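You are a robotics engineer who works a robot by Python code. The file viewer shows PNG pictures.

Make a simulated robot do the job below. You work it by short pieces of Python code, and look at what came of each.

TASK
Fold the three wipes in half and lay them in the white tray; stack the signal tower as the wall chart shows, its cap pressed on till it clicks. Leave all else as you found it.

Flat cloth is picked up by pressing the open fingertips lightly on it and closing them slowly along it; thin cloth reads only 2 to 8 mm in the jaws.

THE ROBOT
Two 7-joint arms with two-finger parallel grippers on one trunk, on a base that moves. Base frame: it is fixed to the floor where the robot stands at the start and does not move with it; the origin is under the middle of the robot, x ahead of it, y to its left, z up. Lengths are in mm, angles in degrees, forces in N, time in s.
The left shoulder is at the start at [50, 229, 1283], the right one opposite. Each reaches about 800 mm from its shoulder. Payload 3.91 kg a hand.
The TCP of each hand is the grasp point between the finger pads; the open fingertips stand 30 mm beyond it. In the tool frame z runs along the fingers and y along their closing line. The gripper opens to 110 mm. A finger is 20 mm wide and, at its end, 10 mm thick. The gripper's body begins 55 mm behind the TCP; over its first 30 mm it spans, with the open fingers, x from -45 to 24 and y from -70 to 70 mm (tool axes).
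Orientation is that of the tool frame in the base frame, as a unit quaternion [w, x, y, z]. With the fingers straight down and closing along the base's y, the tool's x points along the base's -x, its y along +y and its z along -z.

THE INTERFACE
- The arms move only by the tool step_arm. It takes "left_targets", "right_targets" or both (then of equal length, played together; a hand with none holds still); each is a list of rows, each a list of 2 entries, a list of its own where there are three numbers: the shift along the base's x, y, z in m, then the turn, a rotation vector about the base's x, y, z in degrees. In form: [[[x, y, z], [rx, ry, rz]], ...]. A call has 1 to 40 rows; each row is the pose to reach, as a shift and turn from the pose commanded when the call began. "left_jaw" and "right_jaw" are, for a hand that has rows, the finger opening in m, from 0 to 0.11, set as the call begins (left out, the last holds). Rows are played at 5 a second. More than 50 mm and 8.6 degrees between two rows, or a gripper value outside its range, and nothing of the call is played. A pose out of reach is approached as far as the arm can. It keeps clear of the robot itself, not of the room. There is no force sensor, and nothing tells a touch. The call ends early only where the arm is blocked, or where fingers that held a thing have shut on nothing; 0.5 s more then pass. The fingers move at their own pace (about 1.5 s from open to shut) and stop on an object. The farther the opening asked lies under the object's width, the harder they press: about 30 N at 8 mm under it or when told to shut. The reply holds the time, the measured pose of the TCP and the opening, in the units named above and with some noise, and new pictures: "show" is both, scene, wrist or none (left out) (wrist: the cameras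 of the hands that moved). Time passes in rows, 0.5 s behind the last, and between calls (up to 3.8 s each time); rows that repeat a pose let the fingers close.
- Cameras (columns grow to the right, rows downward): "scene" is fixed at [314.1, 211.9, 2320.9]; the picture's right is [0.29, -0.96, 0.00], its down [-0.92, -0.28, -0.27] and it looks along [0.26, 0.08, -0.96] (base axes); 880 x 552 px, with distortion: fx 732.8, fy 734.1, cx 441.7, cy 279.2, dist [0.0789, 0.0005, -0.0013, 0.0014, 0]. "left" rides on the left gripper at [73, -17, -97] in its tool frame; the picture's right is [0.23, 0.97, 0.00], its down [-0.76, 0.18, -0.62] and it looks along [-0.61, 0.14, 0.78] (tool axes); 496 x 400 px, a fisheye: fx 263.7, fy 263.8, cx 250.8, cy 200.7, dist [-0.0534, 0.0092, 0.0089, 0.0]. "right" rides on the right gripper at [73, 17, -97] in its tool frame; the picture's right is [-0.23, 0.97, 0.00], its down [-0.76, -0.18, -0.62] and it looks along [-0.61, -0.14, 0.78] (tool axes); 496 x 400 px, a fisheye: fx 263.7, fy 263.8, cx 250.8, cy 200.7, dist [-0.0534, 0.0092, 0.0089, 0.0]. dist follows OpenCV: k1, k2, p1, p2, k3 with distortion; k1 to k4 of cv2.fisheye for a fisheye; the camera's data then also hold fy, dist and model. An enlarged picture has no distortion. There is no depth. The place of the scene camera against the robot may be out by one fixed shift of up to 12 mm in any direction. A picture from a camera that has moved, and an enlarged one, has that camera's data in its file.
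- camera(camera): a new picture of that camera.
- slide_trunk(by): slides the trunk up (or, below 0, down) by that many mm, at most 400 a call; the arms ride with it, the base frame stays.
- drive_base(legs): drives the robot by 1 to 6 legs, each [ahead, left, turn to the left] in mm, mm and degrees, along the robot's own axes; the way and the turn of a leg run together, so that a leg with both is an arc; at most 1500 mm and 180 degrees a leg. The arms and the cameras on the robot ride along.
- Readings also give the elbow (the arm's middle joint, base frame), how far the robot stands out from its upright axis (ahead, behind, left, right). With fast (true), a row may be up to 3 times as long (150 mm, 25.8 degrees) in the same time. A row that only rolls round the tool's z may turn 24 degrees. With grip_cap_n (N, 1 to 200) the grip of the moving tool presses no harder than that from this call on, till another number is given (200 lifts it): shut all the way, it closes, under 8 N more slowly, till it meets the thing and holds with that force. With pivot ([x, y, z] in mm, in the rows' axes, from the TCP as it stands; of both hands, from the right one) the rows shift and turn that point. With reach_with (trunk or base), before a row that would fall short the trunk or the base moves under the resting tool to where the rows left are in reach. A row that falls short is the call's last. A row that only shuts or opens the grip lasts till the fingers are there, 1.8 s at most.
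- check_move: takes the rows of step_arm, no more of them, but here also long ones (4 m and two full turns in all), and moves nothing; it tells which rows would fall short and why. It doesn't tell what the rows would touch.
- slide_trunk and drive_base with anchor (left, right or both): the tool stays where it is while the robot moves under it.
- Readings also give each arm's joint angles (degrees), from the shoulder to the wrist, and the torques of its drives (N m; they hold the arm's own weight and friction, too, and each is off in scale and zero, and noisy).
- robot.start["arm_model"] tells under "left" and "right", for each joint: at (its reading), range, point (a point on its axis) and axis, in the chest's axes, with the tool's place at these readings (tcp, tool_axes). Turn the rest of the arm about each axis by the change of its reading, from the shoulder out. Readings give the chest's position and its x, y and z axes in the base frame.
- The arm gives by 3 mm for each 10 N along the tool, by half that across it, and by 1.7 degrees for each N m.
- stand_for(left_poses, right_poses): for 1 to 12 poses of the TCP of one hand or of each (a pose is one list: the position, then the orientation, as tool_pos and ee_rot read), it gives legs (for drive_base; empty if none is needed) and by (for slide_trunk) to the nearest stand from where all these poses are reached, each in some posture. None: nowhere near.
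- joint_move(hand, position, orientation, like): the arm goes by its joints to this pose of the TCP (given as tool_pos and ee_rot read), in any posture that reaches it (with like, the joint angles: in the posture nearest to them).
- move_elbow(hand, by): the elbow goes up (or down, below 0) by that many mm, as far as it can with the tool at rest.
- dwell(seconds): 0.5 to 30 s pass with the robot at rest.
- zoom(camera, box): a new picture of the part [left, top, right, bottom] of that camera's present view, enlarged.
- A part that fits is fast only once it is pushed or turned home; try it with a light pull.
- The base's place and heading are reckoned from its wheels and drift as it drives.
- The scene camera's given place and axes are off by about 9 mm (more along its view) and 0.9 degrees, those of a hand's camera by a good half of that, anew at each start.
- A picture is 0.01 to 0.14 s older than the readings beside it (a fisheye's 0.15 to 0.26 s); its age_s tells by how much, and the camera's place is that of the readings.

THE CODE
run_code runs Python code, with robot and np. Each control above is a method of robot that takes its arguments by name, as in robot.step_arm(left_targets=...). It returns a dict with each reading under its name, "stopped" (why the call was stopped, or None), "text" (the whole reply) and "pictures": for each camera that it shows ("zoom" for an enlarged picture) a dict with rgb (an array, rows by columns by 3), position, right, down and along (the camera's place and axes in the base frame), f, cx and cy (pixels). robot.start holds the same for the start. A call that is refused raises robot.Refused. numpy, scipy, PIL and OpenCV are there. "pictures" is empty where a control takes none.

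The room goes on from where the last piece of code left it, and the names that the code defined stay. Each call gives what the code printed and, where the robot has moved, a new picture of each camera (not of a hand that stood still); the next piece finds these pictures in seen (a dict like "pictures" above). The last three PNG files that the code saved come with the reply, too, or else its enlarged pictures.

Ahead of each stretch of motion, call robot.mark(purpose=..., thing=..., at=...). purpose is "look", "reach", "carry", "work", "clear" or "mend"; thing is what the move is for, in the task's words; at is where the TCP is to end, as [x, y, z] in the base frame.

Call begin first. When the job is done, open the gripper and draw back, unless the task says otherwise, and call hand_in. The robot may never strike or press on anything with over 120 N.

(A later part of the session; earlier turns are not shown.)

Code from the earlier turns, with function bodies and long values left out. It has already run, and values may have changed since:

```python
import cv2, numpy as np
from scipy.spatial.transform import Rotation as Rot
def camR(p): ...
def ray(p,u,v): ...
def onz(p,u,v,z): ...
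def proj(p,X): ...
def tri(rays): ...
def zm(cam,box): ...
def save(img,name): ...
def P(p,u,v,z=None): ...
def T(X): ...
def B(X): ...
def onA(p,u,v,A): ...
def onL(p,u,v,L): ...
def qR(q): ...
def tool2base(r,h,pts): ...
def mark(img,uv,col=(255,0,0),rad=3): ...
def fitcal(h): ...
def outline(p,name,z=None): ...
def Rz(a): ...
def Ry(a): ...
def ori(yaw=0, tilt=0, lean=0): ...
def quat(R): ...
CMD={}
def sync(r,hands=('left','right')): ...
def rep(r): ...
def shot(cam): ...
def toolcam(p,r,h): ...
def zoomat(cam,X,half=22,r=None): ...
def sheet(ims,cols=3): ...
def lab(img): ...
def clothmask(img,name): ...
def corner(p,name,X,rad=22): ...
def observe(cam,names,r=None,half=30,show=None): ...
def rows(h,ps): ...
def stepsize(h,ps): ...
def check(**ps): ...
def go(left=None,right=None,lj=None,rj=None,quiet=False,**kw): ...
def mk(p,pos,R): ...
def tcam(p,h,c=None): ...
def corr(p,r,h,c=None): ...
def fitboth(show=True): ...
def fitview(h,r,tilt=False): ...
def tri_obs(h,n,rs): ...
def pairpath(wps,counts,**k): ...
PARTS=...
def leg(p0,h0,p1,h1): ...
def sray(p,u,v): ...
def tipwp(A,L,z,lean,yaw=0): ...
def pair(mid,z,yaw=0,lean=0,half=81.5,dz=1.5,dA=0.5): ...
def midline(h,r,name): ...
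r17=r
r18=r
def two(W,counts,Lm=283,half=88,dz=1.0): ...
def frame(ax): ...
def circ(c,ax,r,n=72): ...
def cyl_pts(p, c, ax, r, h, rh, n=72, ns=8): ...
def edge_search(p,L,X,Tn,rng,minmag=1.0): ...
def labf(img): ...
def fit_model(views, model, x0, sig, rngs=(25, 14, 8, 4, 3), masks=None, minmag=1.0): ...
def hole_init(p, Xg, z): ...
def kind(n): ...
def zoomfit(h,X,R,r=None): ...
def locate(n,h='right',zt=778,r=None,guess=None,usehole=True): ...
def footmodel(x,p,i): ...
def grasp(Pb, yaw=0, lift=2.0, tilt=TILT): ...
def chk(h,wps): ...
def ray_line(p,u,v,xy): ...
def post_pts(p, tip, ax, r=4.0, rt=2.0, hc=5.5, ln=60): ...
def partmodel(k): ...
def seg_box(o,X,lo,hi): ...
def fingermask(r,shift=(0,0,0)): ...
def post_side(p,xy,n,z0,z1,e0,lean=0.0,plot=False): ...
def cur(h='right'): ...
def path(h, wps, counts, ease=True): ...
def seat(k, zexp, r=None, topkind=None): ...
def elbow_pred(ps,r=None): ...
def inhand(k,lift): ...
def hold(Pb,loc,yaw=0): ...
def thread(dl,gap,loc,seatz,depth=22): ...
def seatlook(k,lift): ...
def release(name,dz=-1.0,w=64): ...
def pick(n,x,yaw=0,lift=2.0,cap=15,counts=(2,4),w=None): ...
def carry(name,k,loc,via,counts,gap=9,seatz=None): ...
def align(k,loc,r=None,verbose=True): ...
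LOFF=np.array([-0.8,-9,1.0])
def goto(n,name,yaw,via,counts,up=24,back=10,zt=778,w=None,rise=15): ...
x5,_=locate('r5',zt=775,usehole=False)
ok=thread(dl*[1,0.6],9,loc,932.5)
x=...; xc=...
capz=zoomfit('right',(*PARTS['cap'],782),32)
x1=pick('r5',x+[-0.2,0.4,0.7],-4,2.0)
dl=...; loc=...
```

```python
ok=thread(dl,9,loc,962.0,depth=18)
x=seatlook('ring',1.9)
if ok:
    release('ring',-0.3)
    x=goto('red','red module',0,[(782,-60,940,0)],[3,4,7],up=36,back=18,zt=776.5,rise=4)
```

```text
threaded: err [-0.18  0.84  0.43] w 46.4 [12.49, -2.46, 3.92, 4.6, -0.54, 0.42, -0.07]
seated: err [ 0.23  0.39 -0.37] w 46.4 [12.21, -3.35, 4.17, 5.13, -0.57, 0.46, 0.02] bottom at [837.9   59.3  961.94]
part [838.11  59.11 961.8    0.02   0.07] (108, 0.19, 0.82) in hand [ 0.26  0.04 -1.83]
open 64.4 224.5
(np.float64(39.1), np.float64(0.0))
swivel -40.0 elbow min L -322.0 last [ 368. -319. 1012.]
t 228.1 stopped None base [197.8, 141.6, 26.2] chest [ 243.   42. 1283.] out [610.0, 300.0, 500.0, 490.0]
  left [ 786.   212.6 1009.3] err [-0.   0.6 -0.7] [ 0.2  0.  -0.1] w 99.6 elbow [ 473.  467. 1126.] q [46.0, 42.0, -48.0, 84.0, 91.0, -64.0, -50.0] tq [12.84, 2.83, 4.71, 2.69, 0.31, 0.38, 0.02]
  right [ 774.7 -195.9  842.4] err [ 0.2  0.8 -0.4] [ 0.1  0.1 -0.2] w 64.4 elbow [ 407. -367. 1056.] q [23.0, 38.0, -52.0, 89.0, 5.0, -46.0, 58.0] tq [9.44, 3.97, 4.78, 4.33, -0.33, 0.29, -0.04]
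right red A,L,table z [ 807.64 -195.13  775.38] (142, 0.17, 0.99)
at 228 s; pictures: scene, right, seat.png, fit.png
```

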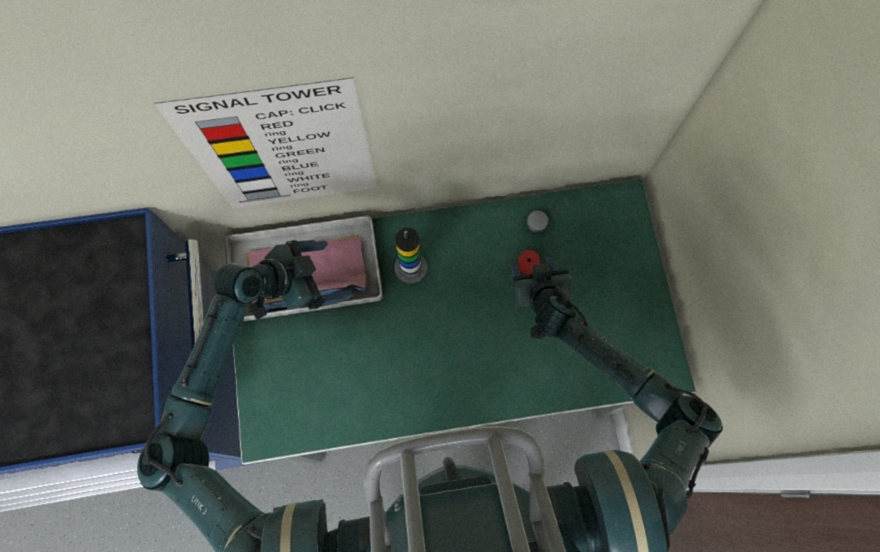

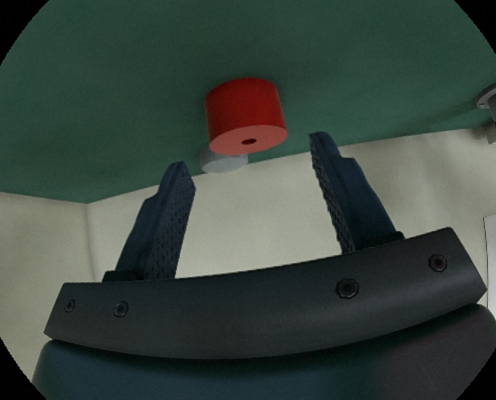

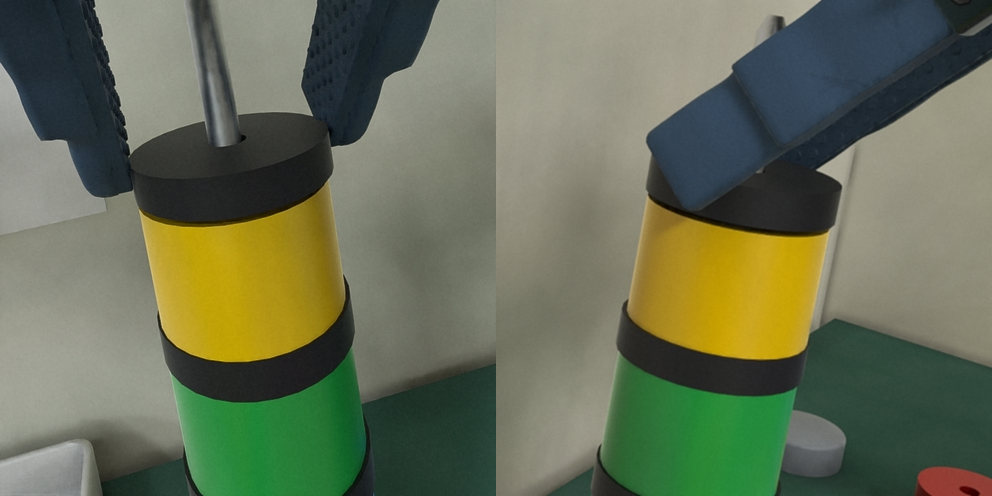

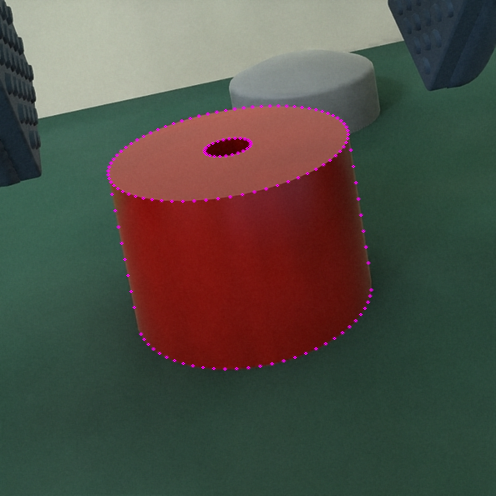

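```python
POSTTOP=np.array([838.4,59.9,1010.0]); STACKTOP=972
x1=pick('red',x+[-0.3,0.3,0.7],0,3.0)
if x1 is not None:
    loc=inhand('mod',3)
    r=carry('red module','mod',loc,[(808,-193,806),(815,-135,925),(830,-22,1023)],[2,4,4,4],seatz=971)
    dl,gap,o=align('mod',loc)
```

```text
swivel -62.0 elbow min L -360.0 last [ 421. -346. 1049.]
right red A,L,table z [ 806.83 -194.38  776.91] (141, 0.21, 0.97)
corner against part [0.87 0.11 2.47] err [0.54 1.24 0.34] elbow [ 419. -343. 1045.]
width 44.0
in hand [-1.09  0.18 -2.43] tilt [ 0.08 -0.09] (111, 0.08, 1.0)
(np.float64(44.2), np.float64(0.0))
swivel -60.0 elbow min L -361.0 last [ 569. -213. 1140.]
t 234.6 stopped None base [197.8, 141.6, 26.2] chest [ 243.   42. 1284.] out [610.0, 300.0, 500.0, 300.0]
  left [ 786.   212.6 1009.2] err [-0.   0.6 -0.8] [ 0.2  0.  -0.1] w 99.6 elbow [ 473.  467. 1127.] q [46.0, 42.0, -48.0, 84.0, 91.0, -64.0, -50.0] tq [12.98, 3.22, 4.7, 2.83, 0.32, 0.38, -0.04]
  right [ 825.2   59.8 1049.4] err [ 0.1  1.1 -0.1] [-0.1  0.1  0.1] w 44.0 elbow [ 545. -189. 1100.] q [52.0, 4.0, -58.0, 85.0, 8.0, -86.0, 57.0] tq [12.82, -2.19, 4.56, 4.41, -0.51, 0.45, -0.07]
right part [ 838.39   59.86 1018.62   -0.06    0.12] (110, 0.08, 1.0) post side -0.41 r 4.10 lean 0.0025 q 5.5
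left part [ 838.03   51.28 1019.84   -0.18   -0.21] (46, 0.06, 1.0) post side -0.38 r 3.95 lean -0.0025 q 6.0
post minus part [-0.26 -0.38] gap 8.7 moved in hand [ 0.16 -0.07 -0.05] post in right frame [838.13  59.48] 1009.9
at 235 s; pictures: scene, right, align.png
```

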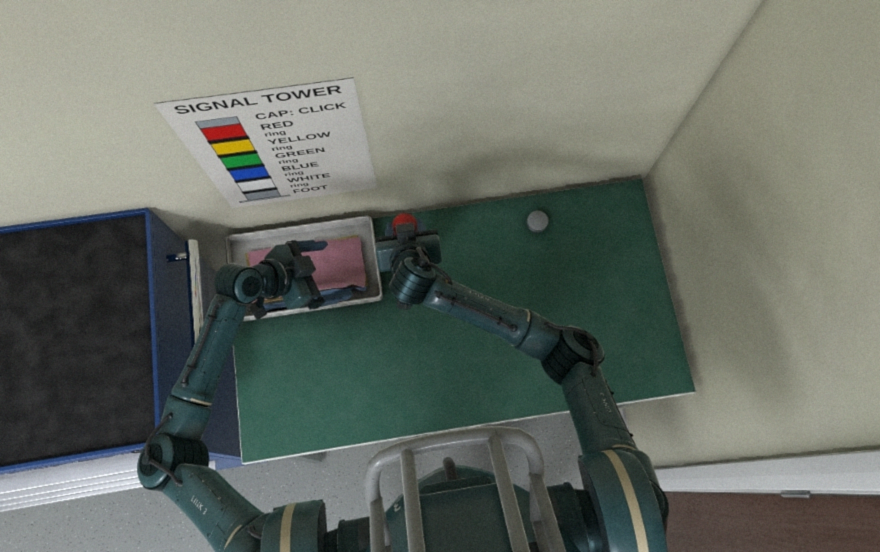

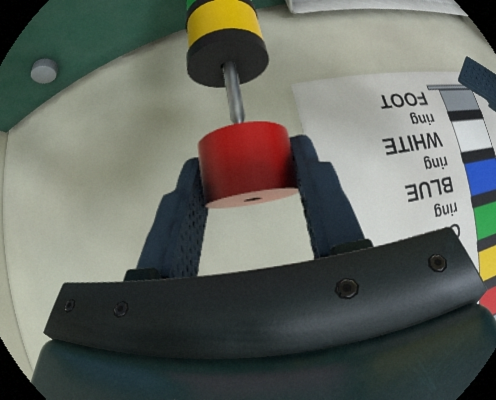

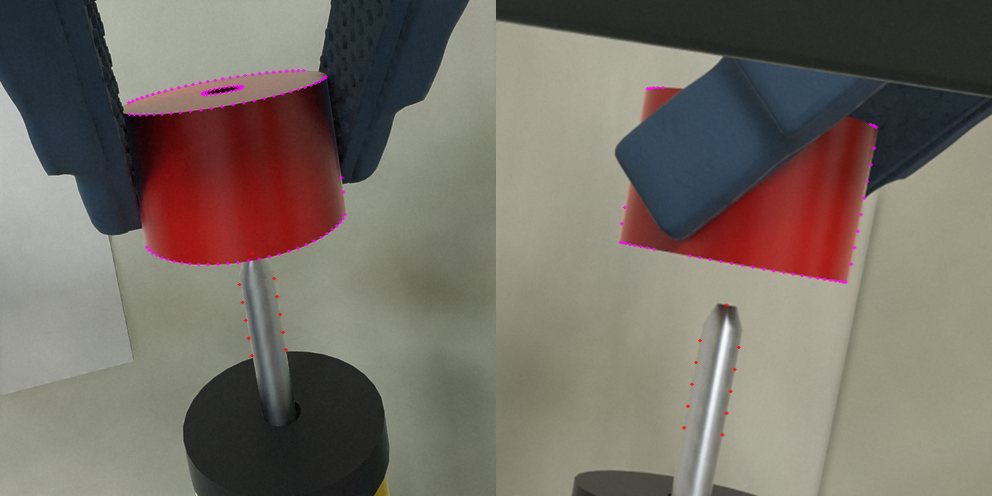

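```python
ok=thread(dl,8.5,loc,970.5,depth=16)
x=seatlook('mod',2.5)
if ok:
    release('red module',-0.3)
    x=goto('cap','cap',0,[(790,-65,950,0),(845,-190,865,0)],[3,4,4,4],up=26,back=12,zt=775.5,rise=4)
```

```text
threaded: err [ 0.06  0.69 -0.21] w 44.0 [13.07, -2.24, 4.43, 4.48, -0.64, 0.45, -0.02]
seated: err [0.59 0.69 0.09] w 44.0 [12.49, -2.38, 4.34, 4.48, -0.55, 0.31, -0.03] bottom at [838.37  59.48 970.86]
part [838.11  59.45 970.86   0.06  -0.01] (109, 0.08, 0.92) in hand [-1.35  0.14 -2.42]
open 63.9 238.7
(np.float64(45.5), np.float64(0.0))
swivel -45.0 elbow min L -326.0 last [ 456. -300. 1044.]
t 242.4 stopped None base [197.8, 141.6, 26.2] chest [ 243.   42. 1283.] out [660.0, 300.0, 500.0, 450.0]
  left [ 786.   212.7 1009.3] err [ 0.   0.7 -0.7] [ 0.2  0.  -0.1] w 99.6 elbow [ 473.  467. 1126.] q [46.0, 42.0, -48.0, 84.0, 91.0, -64.0, -50.0] tq [13.13, 2.76, 4.58, 2.69, 0.34, 0.38, -0.01]
  right [ 872.5 -232.   831.9] err [-0.3  1.5  0.1] [-0.1  0.3 -0.1] w 63.9 elbow [ 476. -329. 1074.] q [38.0, 31.0, -56.0, 60.0, 20.0, -33.0, 44.0] tq [12.53, 3.77, 4.57, 3.48, -0.22, 0.41, -0.03]
right cap A,L,table z [ 899.46 -232.41  774.88] (117, 0.56, 0.87)
at 242 s; pictures: scene, right, seat.png, fit.png
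```

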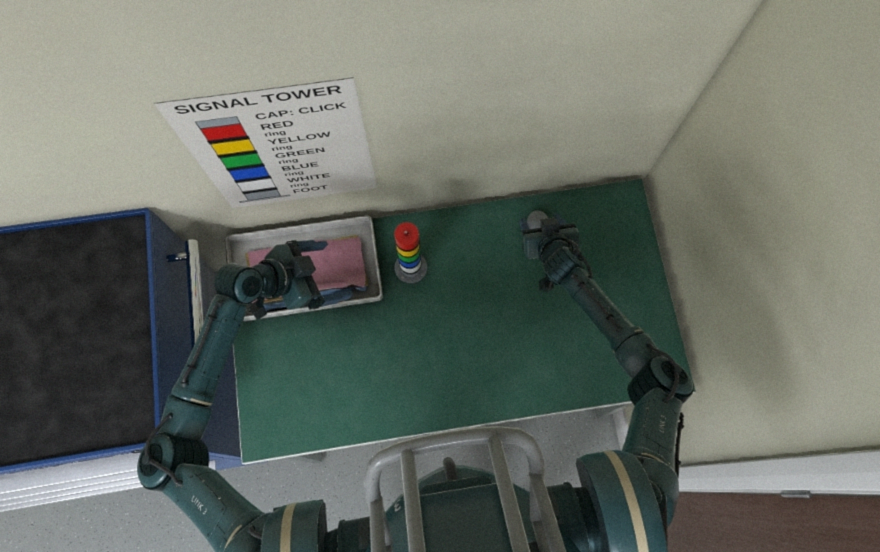

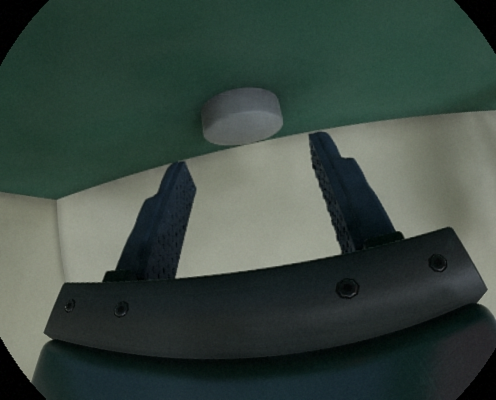

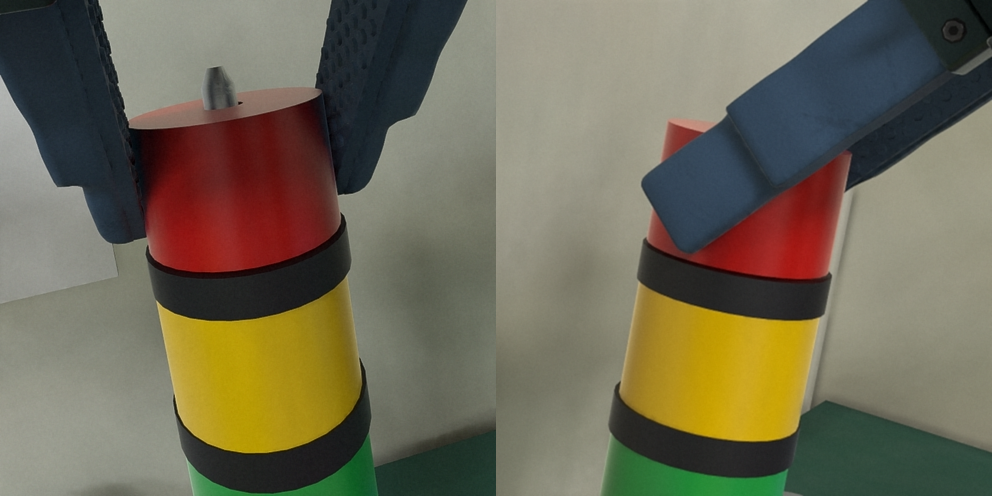

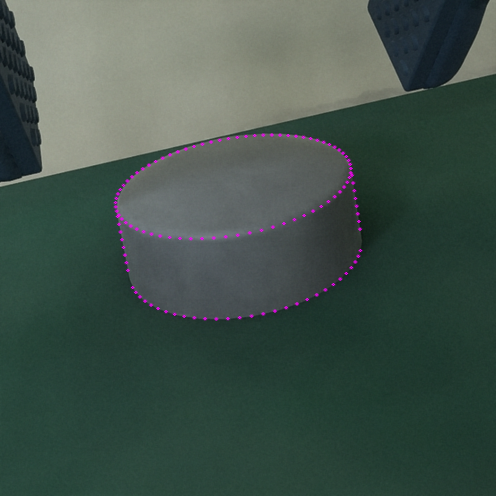

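```python
ERR=np.array([0.0,1.1,0.1]); STACKTOP=1001; POSTTOP=np.array([838.3,59.7,1010.0])
x1=pick('cap',x+[-0.3,0.3,0.7],0,2.2,cap=200)
if x1 is not None:
    loc=inhand('cap',2.2)
    r=carry('cap','cap',loc,[(898,-231,803),(872,-160,925),(845,-25,1023)],[2,4,5,4],gap=9,seatz=1001)
    g=T(tool2base(r,'right',loc)[0])
    pR=zoomfit('right',g+[0,0,-15],45); pL=zoomfit('left',g+LOFF+[0,0,-15],45)
    save(np.hstack([pR['rgb'][::-1,::-1],pL['rgb'][::-1,::-1]]),'align.png')
```

```text
swivel -65.0 elbow min L -322.0 last [ 490. -304. 1072.]
right cap A,L,table z [ 899.87 -232.25  776.3 ] (117, 0.75, 0.67)
corner against part [-0.9   0.11  1.83] err [-0.03  1.15  0.53] elbow [ 490. -303. 1071.]
width 44.9
in hand [ 1.32  0.03 -1.83] tilt [-1.16  0.64] (93, 0.65, 0.83)
(np.float64(42.2), np.float64(0.0))
swivel -64.0 elbow min L -350.0 last [ 573. -217. 1150.]
t 249.0 stopped None base [197.8, 141.6, 26.2] chest [ 243.   42. 1284.] out [610.0, 300.0, 500.0, 310.0]
  left [ 786.   212.6 1009.3] err [-0.   0.6 -0.7] [ 0.2  0.  -0.1] w 99.6 elbow [ 473.  467. 1127.] q [46.0, 42.0, -48.0, 84.0, 91.0, -64.0, -50.0] tq [12.77, 2.89, 4.53, 2.78, 0.31, 0.37, -0.07]
  right [ 822.9   59.2 1049.2] err [0.3 0.6 0.3] [-0.2  0.1  0.2] w 44.9 elbow [ 552. -198. 1110.] q [54.0, 6.0, -62.0, 86.0, 11.0, -85.0, 60.0] tq [13.23, -2.78, 4.81, 3.54, -0.62, 0.45, -0.01]
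at 249 s; pictures: scene, right, align.png
```

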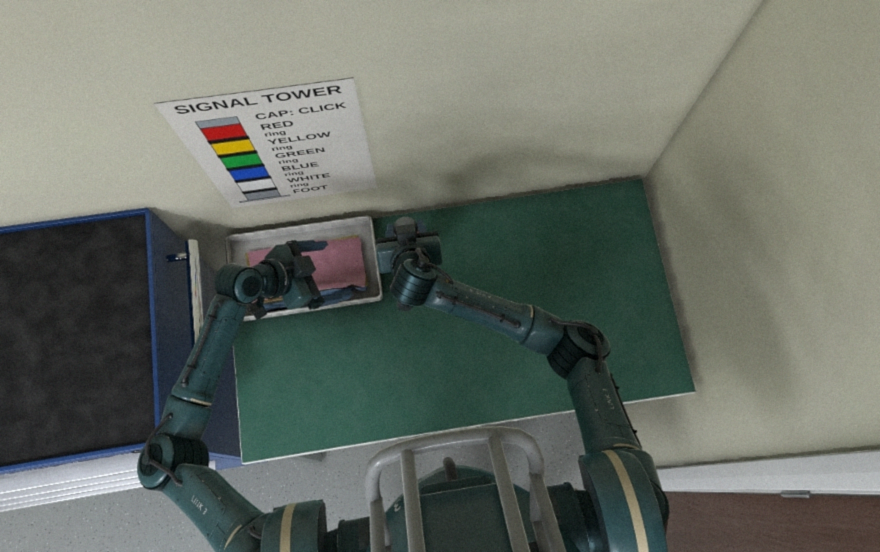

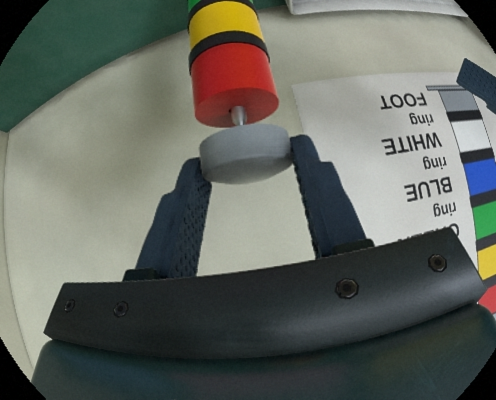

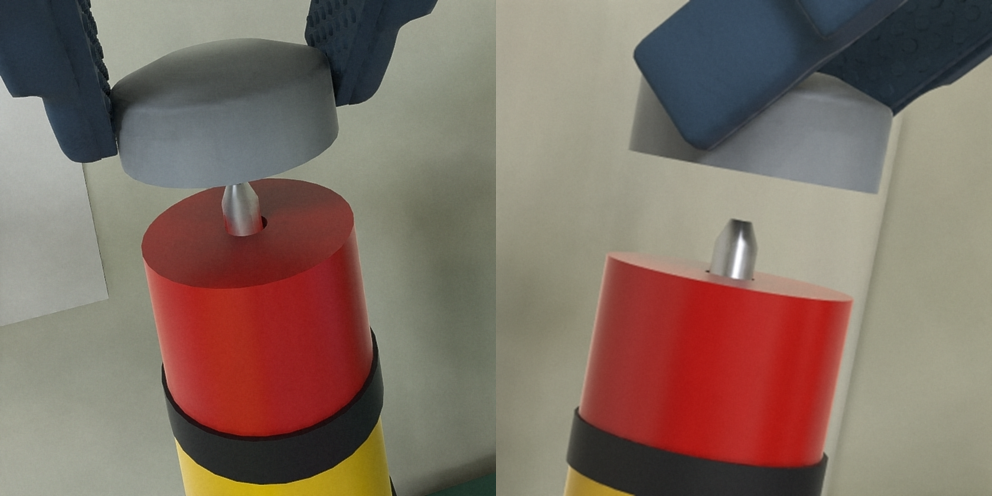

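```python
def capfit(p,g,r,h,rngs=(12,8,4,3,3),fixR=True):
    fm=fingermask(r,LOFF if h=='left' else (0,0,0))
    def m(x,p,i):
        ax=B([np.tan(np.radians(x[3])),np.tan(np.radians(x[4])),1]); ax/=np.linalg.norm(ax)
        return cyl_pts(p,B(x[:3])+12*ax,ax,23,12,0,n=120,ns=12)
    return fit_model([p],m,[*g,0,0],[3,3,3,1.5,1.5],rngs=rngs,masks=lambda x,p,i,X,K:fm(x,p,i,X,K)&((K==1)|(K==3)))
def capalign(r,stub=True):
    g=T(tool2base(r,'right',loc)[0]); out={};ims=[]
    for h in('right','left'):
        off=LOFF if h=='left' else np.zeros(3)
        p=zoomfit(h,g+off+[0,0,-12],42,r)
        xc,q,im=capfit(p,g+off,r,h)
        xr,q2,im2=fit_model([p],partmodel('mod'),[*(np.array([838.2,59.6,971])+off),0,0],[3,3,3,.3,.3],rngs=(12,8,4,3,3),masks=lambda x,p,i,X,K:(K!=2)&((K!=0)|stub|(((p['position']-X)*(X-B([x[0],x[1],x[2]+30]))).sum(1)>0)))
        d=xc[:2]-T(p['position'])[:2]; d/=np.linalg.norm(d); n=np.array([-d[1],d[0]])
        er=(xr[:2]-xc[:2])@n; print(h,'cap',xc,q,'red',xr,q2,'red side %.2f'%er,'gap to red %.2f'%(xc[2]-xr[2]-30))
        e=er; im=np.maximum(im[0],im2[0])
        if stub:
            e,rr,ln,qq,_=post_side(p,xr[:2],n,xr[2]+31.5,xr[2]+34.5,0); print('   post against red %.2f r %.2f q %.1f'%(e,rr,qq)); 
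            im=mark(im,proj(p,B(np.array([[*(xr[:2]+(e+s*rr)*n),xr[2]+33] for s in(-1,1)]))),(0,255,0),1); e+=er
        out[h]=(n,e,er,xc,xr); ims.append(im[::-1,::-1])
    N=np.array([o[0] for o in out.values()]); dp=np.linalg.solve(N,[o[1] for o in out.values()]); dr=np.linalg.solve(N,[o[2] for o in out.values()])
    print('post minus cap',dp,'red minus cap',dr); save(np.hstack(ims),'align.png'); return dp,dr,out
dp,dr,o=capalign(r)
```

```text
right cap [ 837.84   59.31 1019.04   -0.63    0.24] (60, 0.16, 0.93) red [838.81  58.56 968.75   0.11   0.02] (116, 0.18, 0.98) red side -0.62 gap to red 20.30
   post against red 0.50 r 4.10 q 5.3
left cap [ 837.63   49.97 1020.3    -0.23   -0.26] (65, 0.04, 1.0) red [838.28  50.74 970.86  -0.27  -0.27] (102, 0.25, 0.9) red side 0.88 gap to red 19.44
   post against red -0.45 r 3.95 q 6.5
post minus cap [ 0.54 -0.19] red minus cap [ 1.25 -0.79]
at 249 s; pictures: align.png
```

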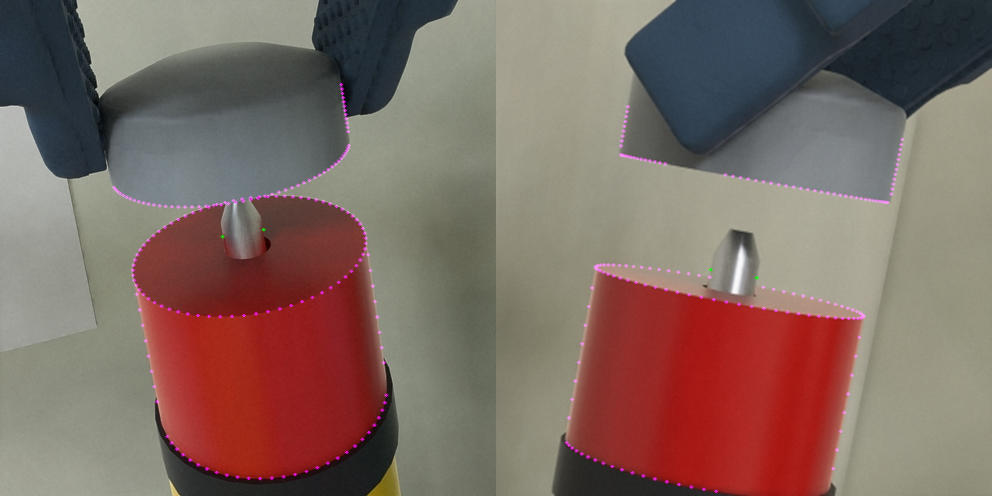

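```python
c0=cur()+[dp[0],dp[1],0]; Rg=CMD['right'][1]; SEAT=c0+[0,0,-18.2]
robot.mark(purpose='work',thing='cap',at=B(SEAT).round().tolist())
pr=path('right',[(c0+[0,0,-7],Rg),(c0+[0,0,-16],Rg),(SEAT+[1.5,0,-5.5],Rg)],[2,3,4])
r=go(right=pr+pr[-1:]); r40=r
print('cap bottom told',T(tool2base(r,'right',loc)[0]))
dp2,dr2,o2=capalign(r,stub=False)
g=T(tool2base(r,'right',loc)[0])
pR=zoomfit('right',g+[0,0,0],32); pL=zoomfit('left',g+LOFF+[0,0,0],32)
save(np.hstack([pR['rgb'][::-1,::-1],pL['rgb'][::-1,::-1]]),'press.png')
```

```text
t 251.2 stopped None base [197.8, 141.6, 26.2] chest [ 241.   42. 1284.] out [610.0, 300.0, 500.0, 310.0]
  left [ 784.8  212.7 1009.9] err [-1.2  0.7 -0.1] [ 0.2  0.  -0.1] w 99.6 elbow [ 473.  467. 1127.] q [46.0, 42.0, -48.0, 84.0, 91.0, -64.0, -50.0] tq [13.13, 2.5, 4.53, 2.66, 0.32, 0.38, -0.02]
  right [ 822.7   59.6 1032.5] err [-2.   1.1  7.3] [ 0.  -0.5  0.1] w 44.9 elbow [ 547. -198. 1103.] q [52.0, 6.0, -62.0, 84.0, 9.0, -83.0, 61.0] tq [8.74, -1.04, 2.9, 0.81, 0.6, 0.47, -0.11]
cap bottom told [ 838.38   59.65 1002.53]
right cap [ 837.69   59.74 1002.37   -0.26    0.03] (60, 0.1, 0.97) red [833.56  59.13 973.79   0.33   0.5 ] (67, 0.64, 0.67) red side -1.15 gap to red -1.42
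left cap [ 838.14   50.2  1002.56   -0.32   -0.14] (67, 0.13, 1.0) red [837.53  51.95 970.93  -0.07  -0.09] (82, 0.23, 0.88) red side 0.07 gap to red 1.63
post minus cap [ 0.56 -1.23] red minus cap [ 0.56 -1.23]
at 251 s; pictures: scene, right, align.png, press.png
```

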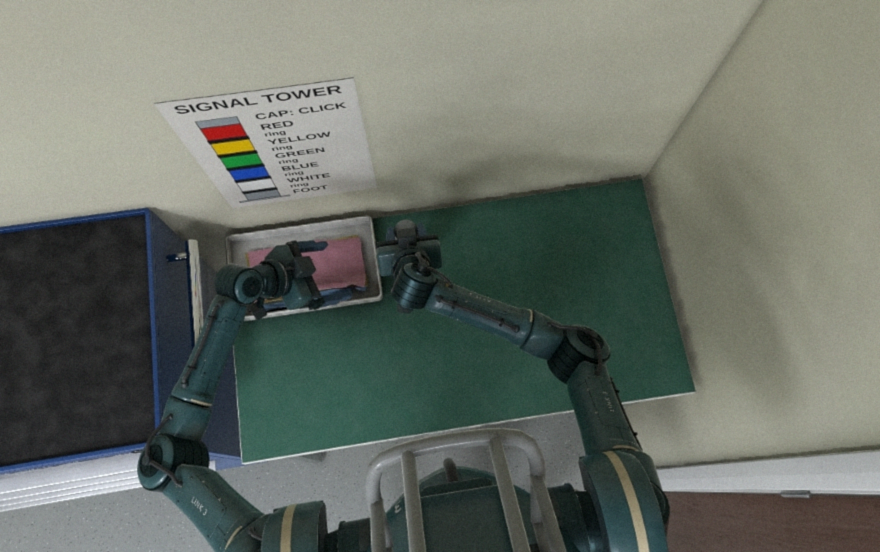

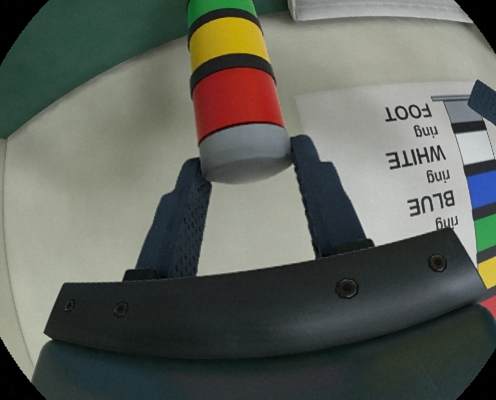

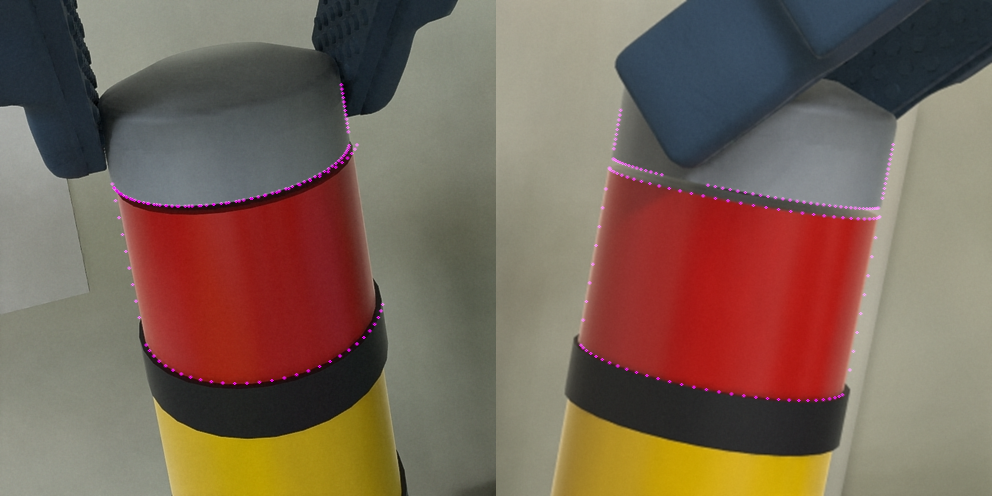

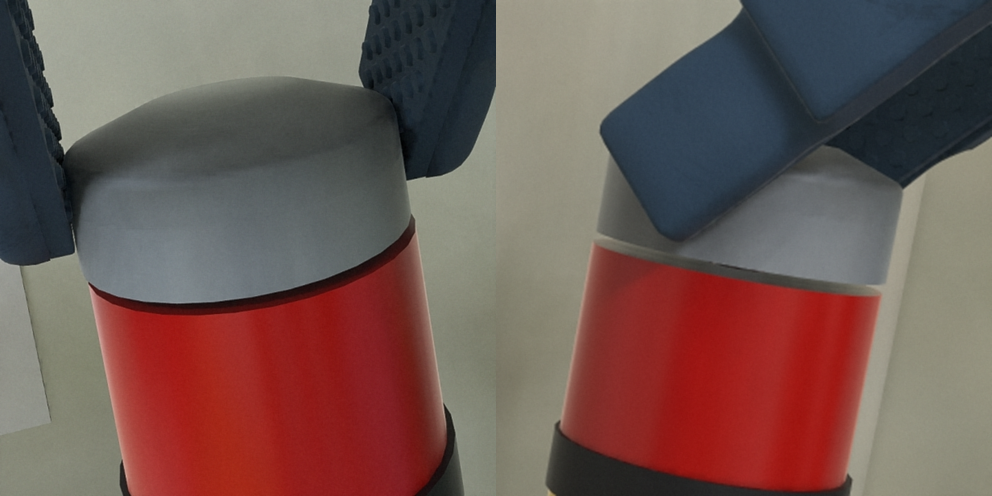

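```python
def jac(r,h='right'):
    m=robot.start['arm_model'][h]; pts=np.array(m['point'],float); ax=np.array(m['axis'],float); tcp=np.array(m['tcp'],float)
    dq=np.radians(np.array(r[h+'_joint angles'])-m['at'])
    for i in range(7):
        R=Rot.from_rotvec(ax[i]*dq[i]).as_matrix(); o=pts[i].copy()
        pts[i+1:]=(pts[i+1:]-o)@R.T+o; ax[i+1:]=ax[i+1:]@R.T; tcp=R@(tcp-o)+o
    C=np.array(r['chest axes']).T; pts=pts@C.T+r['chest position']; ax=ax@C.T
    X=tool2base(r,h,loc)[0]
    return np.cross(ax,X-pts)/1000
def force(r,tau0):
    J=jac(r); d=np.array(tau0)-np.array(r['right_joint torques']); F=np.linalg.lstsq(J,d,rcond=None)[0]; print('reaction (A,L,z)',T(F),'resid',d-J@F); return T(F)
TAU0=np.mean([[13.23,-2.78,4.81,3.54,-0.62,0.45,-0.01],[13.07,-2.24,4.43,4.48,-0.64,0.45,-0.02],[12.64,-2.94,4.94,3.83,-0.55,0.4,-0.05],[12.72,-2.92,4.79,5.05,-0.35,0.61,-0.06]],0)
force(r40,TAU0); print(np.array([T(j) for j in jac(r40)]))
J=jac(r18); d=np.array(r17['right_joint torques'])-r18['right_joint torques']; print('cloth press',T(np.linalg.lstsq(J,d,rcond=None)[0]))
```

```text
reaction (A,L,z) [-6.2  -1.93 11.1 ] resid [-0.14  0.01 -0.    0.11 -0.35  0.07  0.1 ]
[[ 0.28  0.    0.55]
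 [ 0.2  -0.6  -0.15]
 [ 0.18 -0.11  0.25]
 [-0.14  0.27  0.26]
 [-0.14  0.11 -0.13]
 [ 0.08  0.2   0.07]
 [-0.    0.01 -0.  ]]
cloth press [-0.54 -0.32  4.67]
at 251 s; pictures: none, as the robot has not moved
```

```python
def caplook(r,name='press.png'):
    g=T(tool2base(r,'right',loc)[0]); print('cap bottom told',g)
    pR=zoomfit('right',g,32); pL=zoomfit('left',g+LOFF,32)
    xc,q,_=capfit(pL,g+LOFF,r,'left',rngs=(6,4,3)); print('left sees cap',xc,q)
    save(np.hstack([pR['rgb'][::-1,::-1],pL['rgb'][::-1,::-1]]),name)
pr=path('right',[(SEAT+[1.5,0,-10.5],Rg)],[4])
r=go(right=pr+pr[-1:]); r41=r; force(r,TAU0); caplook(r)
```

```text
t 252.3 stopped None base [197.8, 141.6, 26.2] chest [ 241.   41. 1284.] out [610.0, 300.0, 500.0, 310.0]
  left [ 784.   212.5 1010.4] err [-2.   0.5  0.4] [ 0.2 -0.1 -0.2] w 99.6 elbow [ 473.  467. 1127.] q [46.0, 42.0, -48.0, 84.0, 91.0, -64.0, -50.0] tq [13.1, 3.08, 4.56, 2.63, 0.32, 0.39, 0.01]
  right [ 822.4   59.6 1032.4] err [-2.2  1.1 12.2] [ 0.  -1.   0.1] w 44.9 elbow [ 546. -198. 1102.] q [52.0, 6.0, -63.0, 84.0, 8.0, -82.0, 62.0] tq [4.77, -0.61, 1.19, -0.34, 1.43, 0.08, -0.02]
reaction (A,L,z) [-4.57 -2.25 17.15] resid [ 0.04 -0.03 -0.11 -0.03 -0.1  -0.06  0.  ]
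cap bottom told [ 838.41   59.65 1002.56]
left sees cap [ 837.71   49.92 1002.72   -0.37   -0.08] (66, 0.13, 1.0)
at 252 s; pictures: scene, press.png
```

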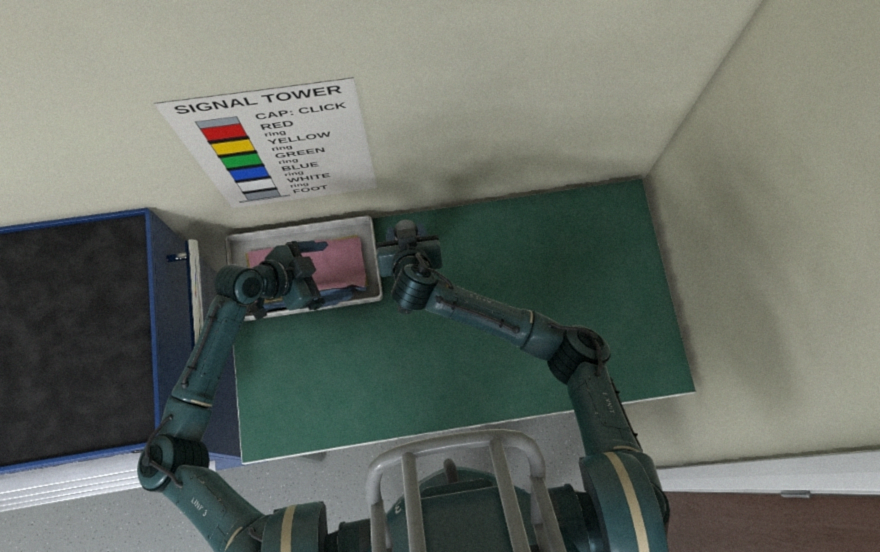

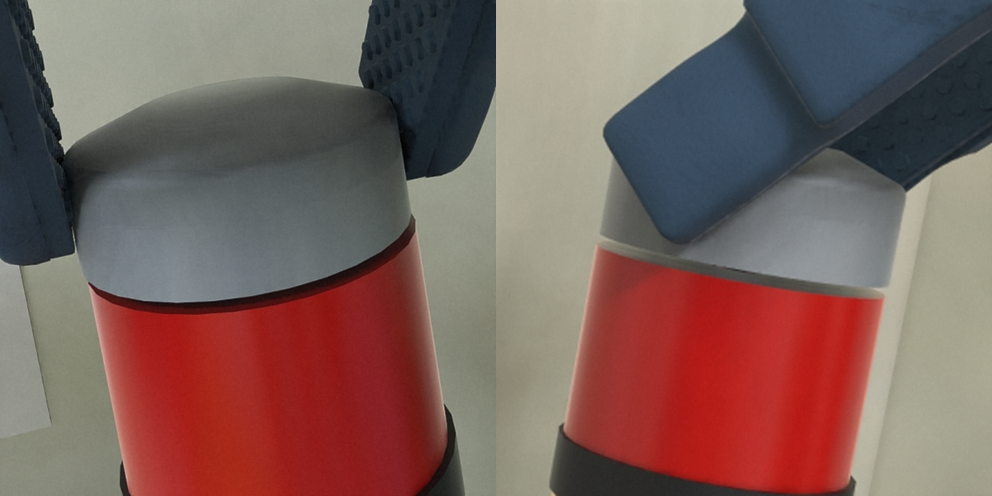

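```python
pr=path('right',[(SEAT+[1.5,0,-18.5],Rg)],[5])
r=go(right=pr+pr[-1:]); r42=r; force(r,TAU0); caplook(r)
```

```text
t 253.6 stopped None base [197.8, 141.6, 26.2] chest [ 240.   41. 1284.] out [610.0, 300.0, 500.0, 310.0]
  left [ 783.6  212.4 1010.7] err [-2.4  0.4  0.7] [ 0.2 -0.1 -0.2] w 99.6 elbow [ 473.  467. 1126.] q [46.0, 42.0, -48.0, 84.0, 91.0, -64.0, -50.0] tq [13.74, 3.59, 4.63, 2.92, 0.35, 0.36, -0.03]
  right [ 822.9   59.6 1028.2] err [-1.8  1.1 16. ] [ 0.1 -1.6 -0. ] w 45.1 elbow [ 546. -200. 1102.] q [52.0, 6.0, -64.0, 84.0, 8.0, -81.0, 63.0] tq [1.33, -0.62, -0.56, -2.3, 2.46, -0.19, -0.08]
reaction (A,L,z) [-6.87 -4.44 24.8 ] resid [-0.07  0.2  -0.16  0.25 -0.16  0.28  0.08]
cap bottom told [839.19  59.64 998.54]
left sees cap [838.18  49.64 998.92  -1.02  -0.37] (28, 0.26, 0.93)
at 254 s; pictures: scene, right, press.png
```

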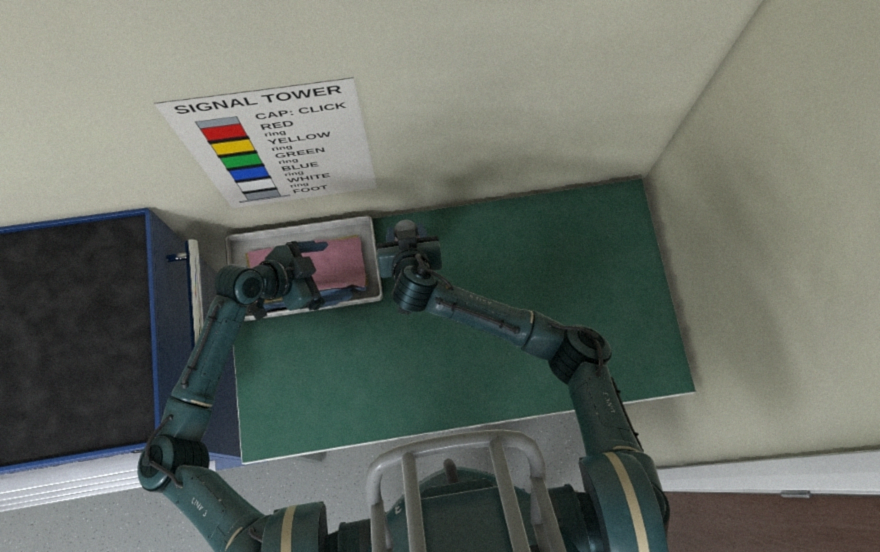

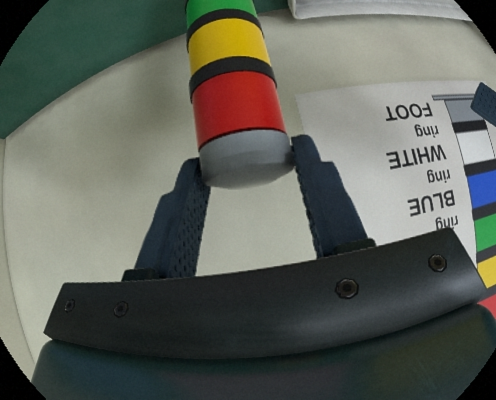

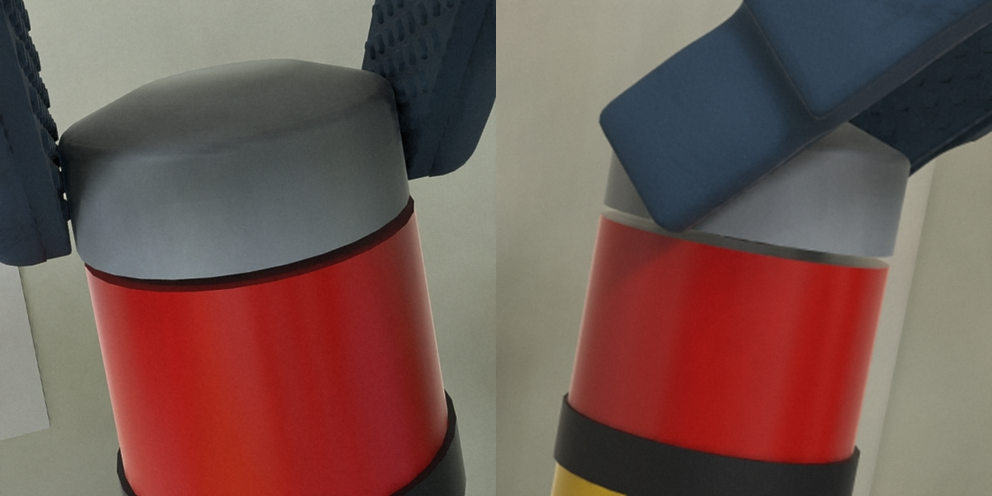

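```python
pg=zoomfit('left',np.array([838,51,1002.]),20); save(cv2.resize(pg['rgb'],None,fx=1.6,fy=1.6,interpolation=cv2.INTER_CUBIC)[::-1,::-1],'gap0.png')
NEUT=np.array([823.0,58.6,1028.2]); print(cur(),SEAT)
pr=path('right',[(NEUT,Rg),(NEUT+[0,0,4.5],Rg)],[4,3])
r=go(right=pr+pr[-1:]); r43=r; force(r,TAU0); caplook(r)
```

```text
[ 824.67   58.47 1012.21] [ 823.17   58.47 1030.71]
t 255.3 stopped None base [197.8, 141.6, 26.2] chest [ 244.   42. 1284.] out [610.0, 300.0, 500.0, 310.0]
  left [ 786.7  213.  1008.9] err [ 0.7  1.  -1.1] [ 0.1  0.1 -0.1] w 99.6 elbow [ 473.  467. 1126.] q [46.0, 42.0, -48.0, 84.0, 91.0, -64.0, -50.0] tq [12.98, 2.83, 4.6, 2.62, 0.32, 0.39, -0.01]
  right [ 823.6   59.7 1028.7] err [ 0.6  1.1 -4. ] [-0.1  0.3  0.1] w 44.9 elbow [ 548. -199. 1104.] q [53.0, 6.0, -63.0, 84.0, 10.0, -83.0, 62.0] tq [15.69, -3.58, 5.97, 5.3, -1.01, 0.31, -0.04]
reaction (A,L,z) [ 1.03  0.58 -5.35] resid [-0.16  0.23 -0.02  0.31 -0.14  0.35  0.  ]
cap bottom told [838.9   59.71 998.51]
left sees cap [ 837.93   50.21 1000.55    0.03   -0.22] (58, 0.07, 0.97)
at 255 s; pictures: scene, gap0.png, press.png
```

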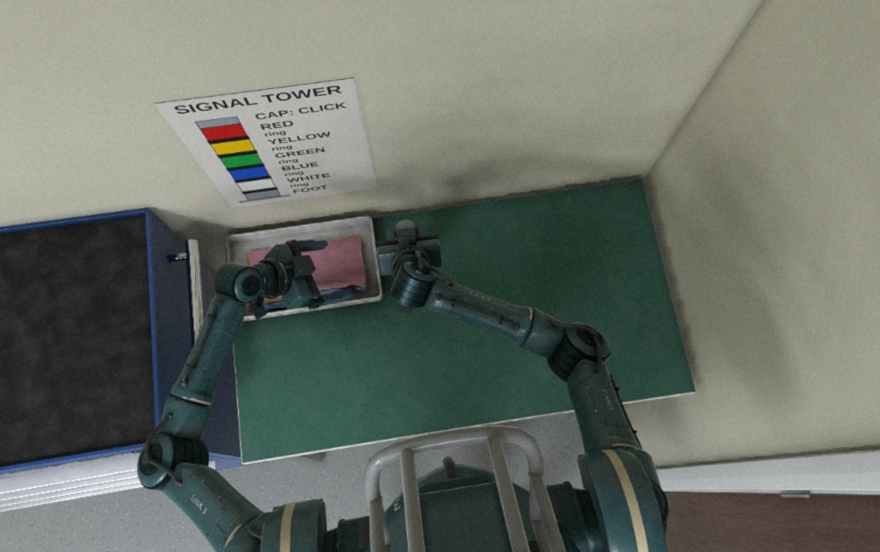

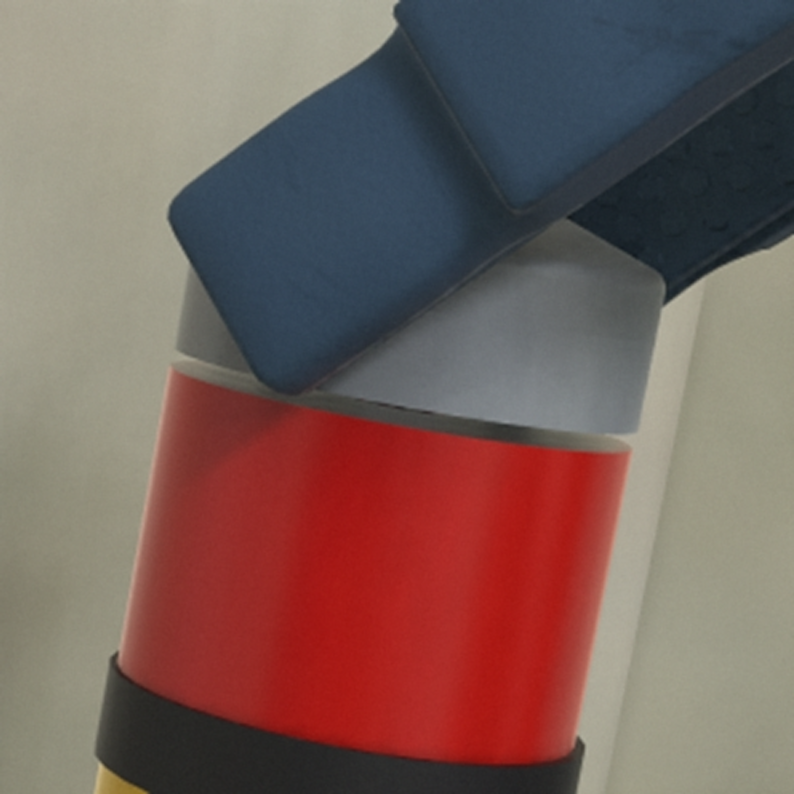

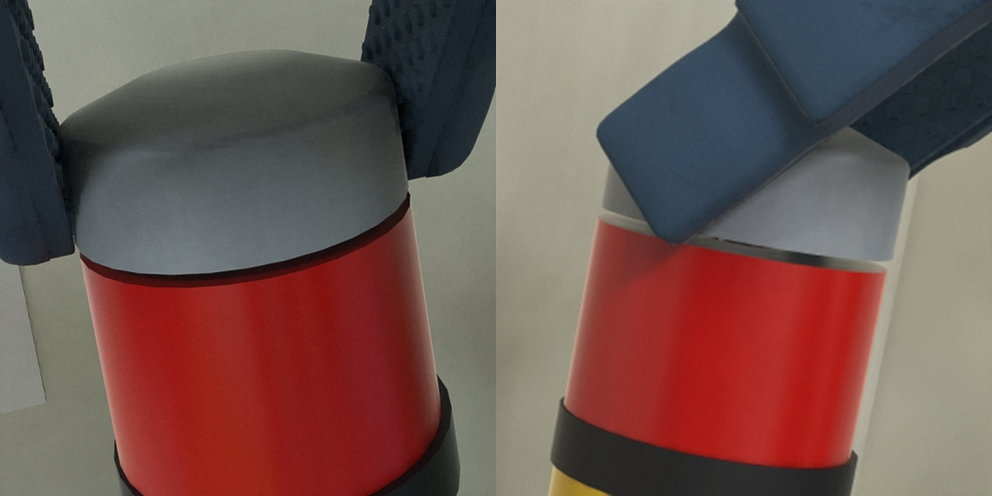

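```python
pg1=zoomfit('left',np.array([838,51,1002.]),20); save(np.hstack([pg['rgb'][::-1,::-1],pg1['rgb'][::-1,::-1]]),'gap1.png')
robot.mark(purpose='clear',thing='cap',at=B([690,20,1060]).round().tolist())
r=go(right=path('right',[(NEUT+[0.3,0,0.3],Rg)],[2]),quiet=True)
r=go(right=[CMD['right']],rj=80,quiet=True); print(r['right_gripper_width'])
c=cur()
pr=path('right',[(c+[-35,0,22],Rg),(c+[-115,-25,30],Rg)],[3,5])
r=go(right=pr,rj=110); r44=r
a=zoomfit('right',np.array([838,60,995.]),40); b=zoomfit('left',np.array([838,51,995.]),40); d=zoomfit('left',np.array([838,51,900.]),150)
save(np.hstack([x['rgb'][::-1,::-1] for x in(a,b,d)]),'tower.png')
```

```text
79.9
t 258.7 stopped None base [197.8, 141.6, 26.2] chest [ 243.   42. 1284.] out [610.0, 300.0, 500.0, 350.0]
  left [ 786.1  212.8 1009.4] err [ 0.1  0.8 -0.6] [ 0.1  0.1 -0.1] w 99.6 elbow [ 473.  467. 1126.] q [46.0, 42.0, -48.0, 84.0, 91.0, -64.0, -50.0] tq [13.28, 3.26, 4.91, 2.65, 0.28, 0.36, -0.03]
  right [ 708.3   34.2 1058.5] err [-0.   0.6 -0. ] [ 0.1  0.3 -0.1] w 109.8 elbow [ 523. -239. 1079.] q [46.0, 14.0, -65.0, 114.0, 7.0, -102.0, 68.0] tq [10.7, -2.46, 4.88, 3.54, -0.52, 0.17, -0.05]
at 259 s; pictures: scene, right, gap1.png, tower.png
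```

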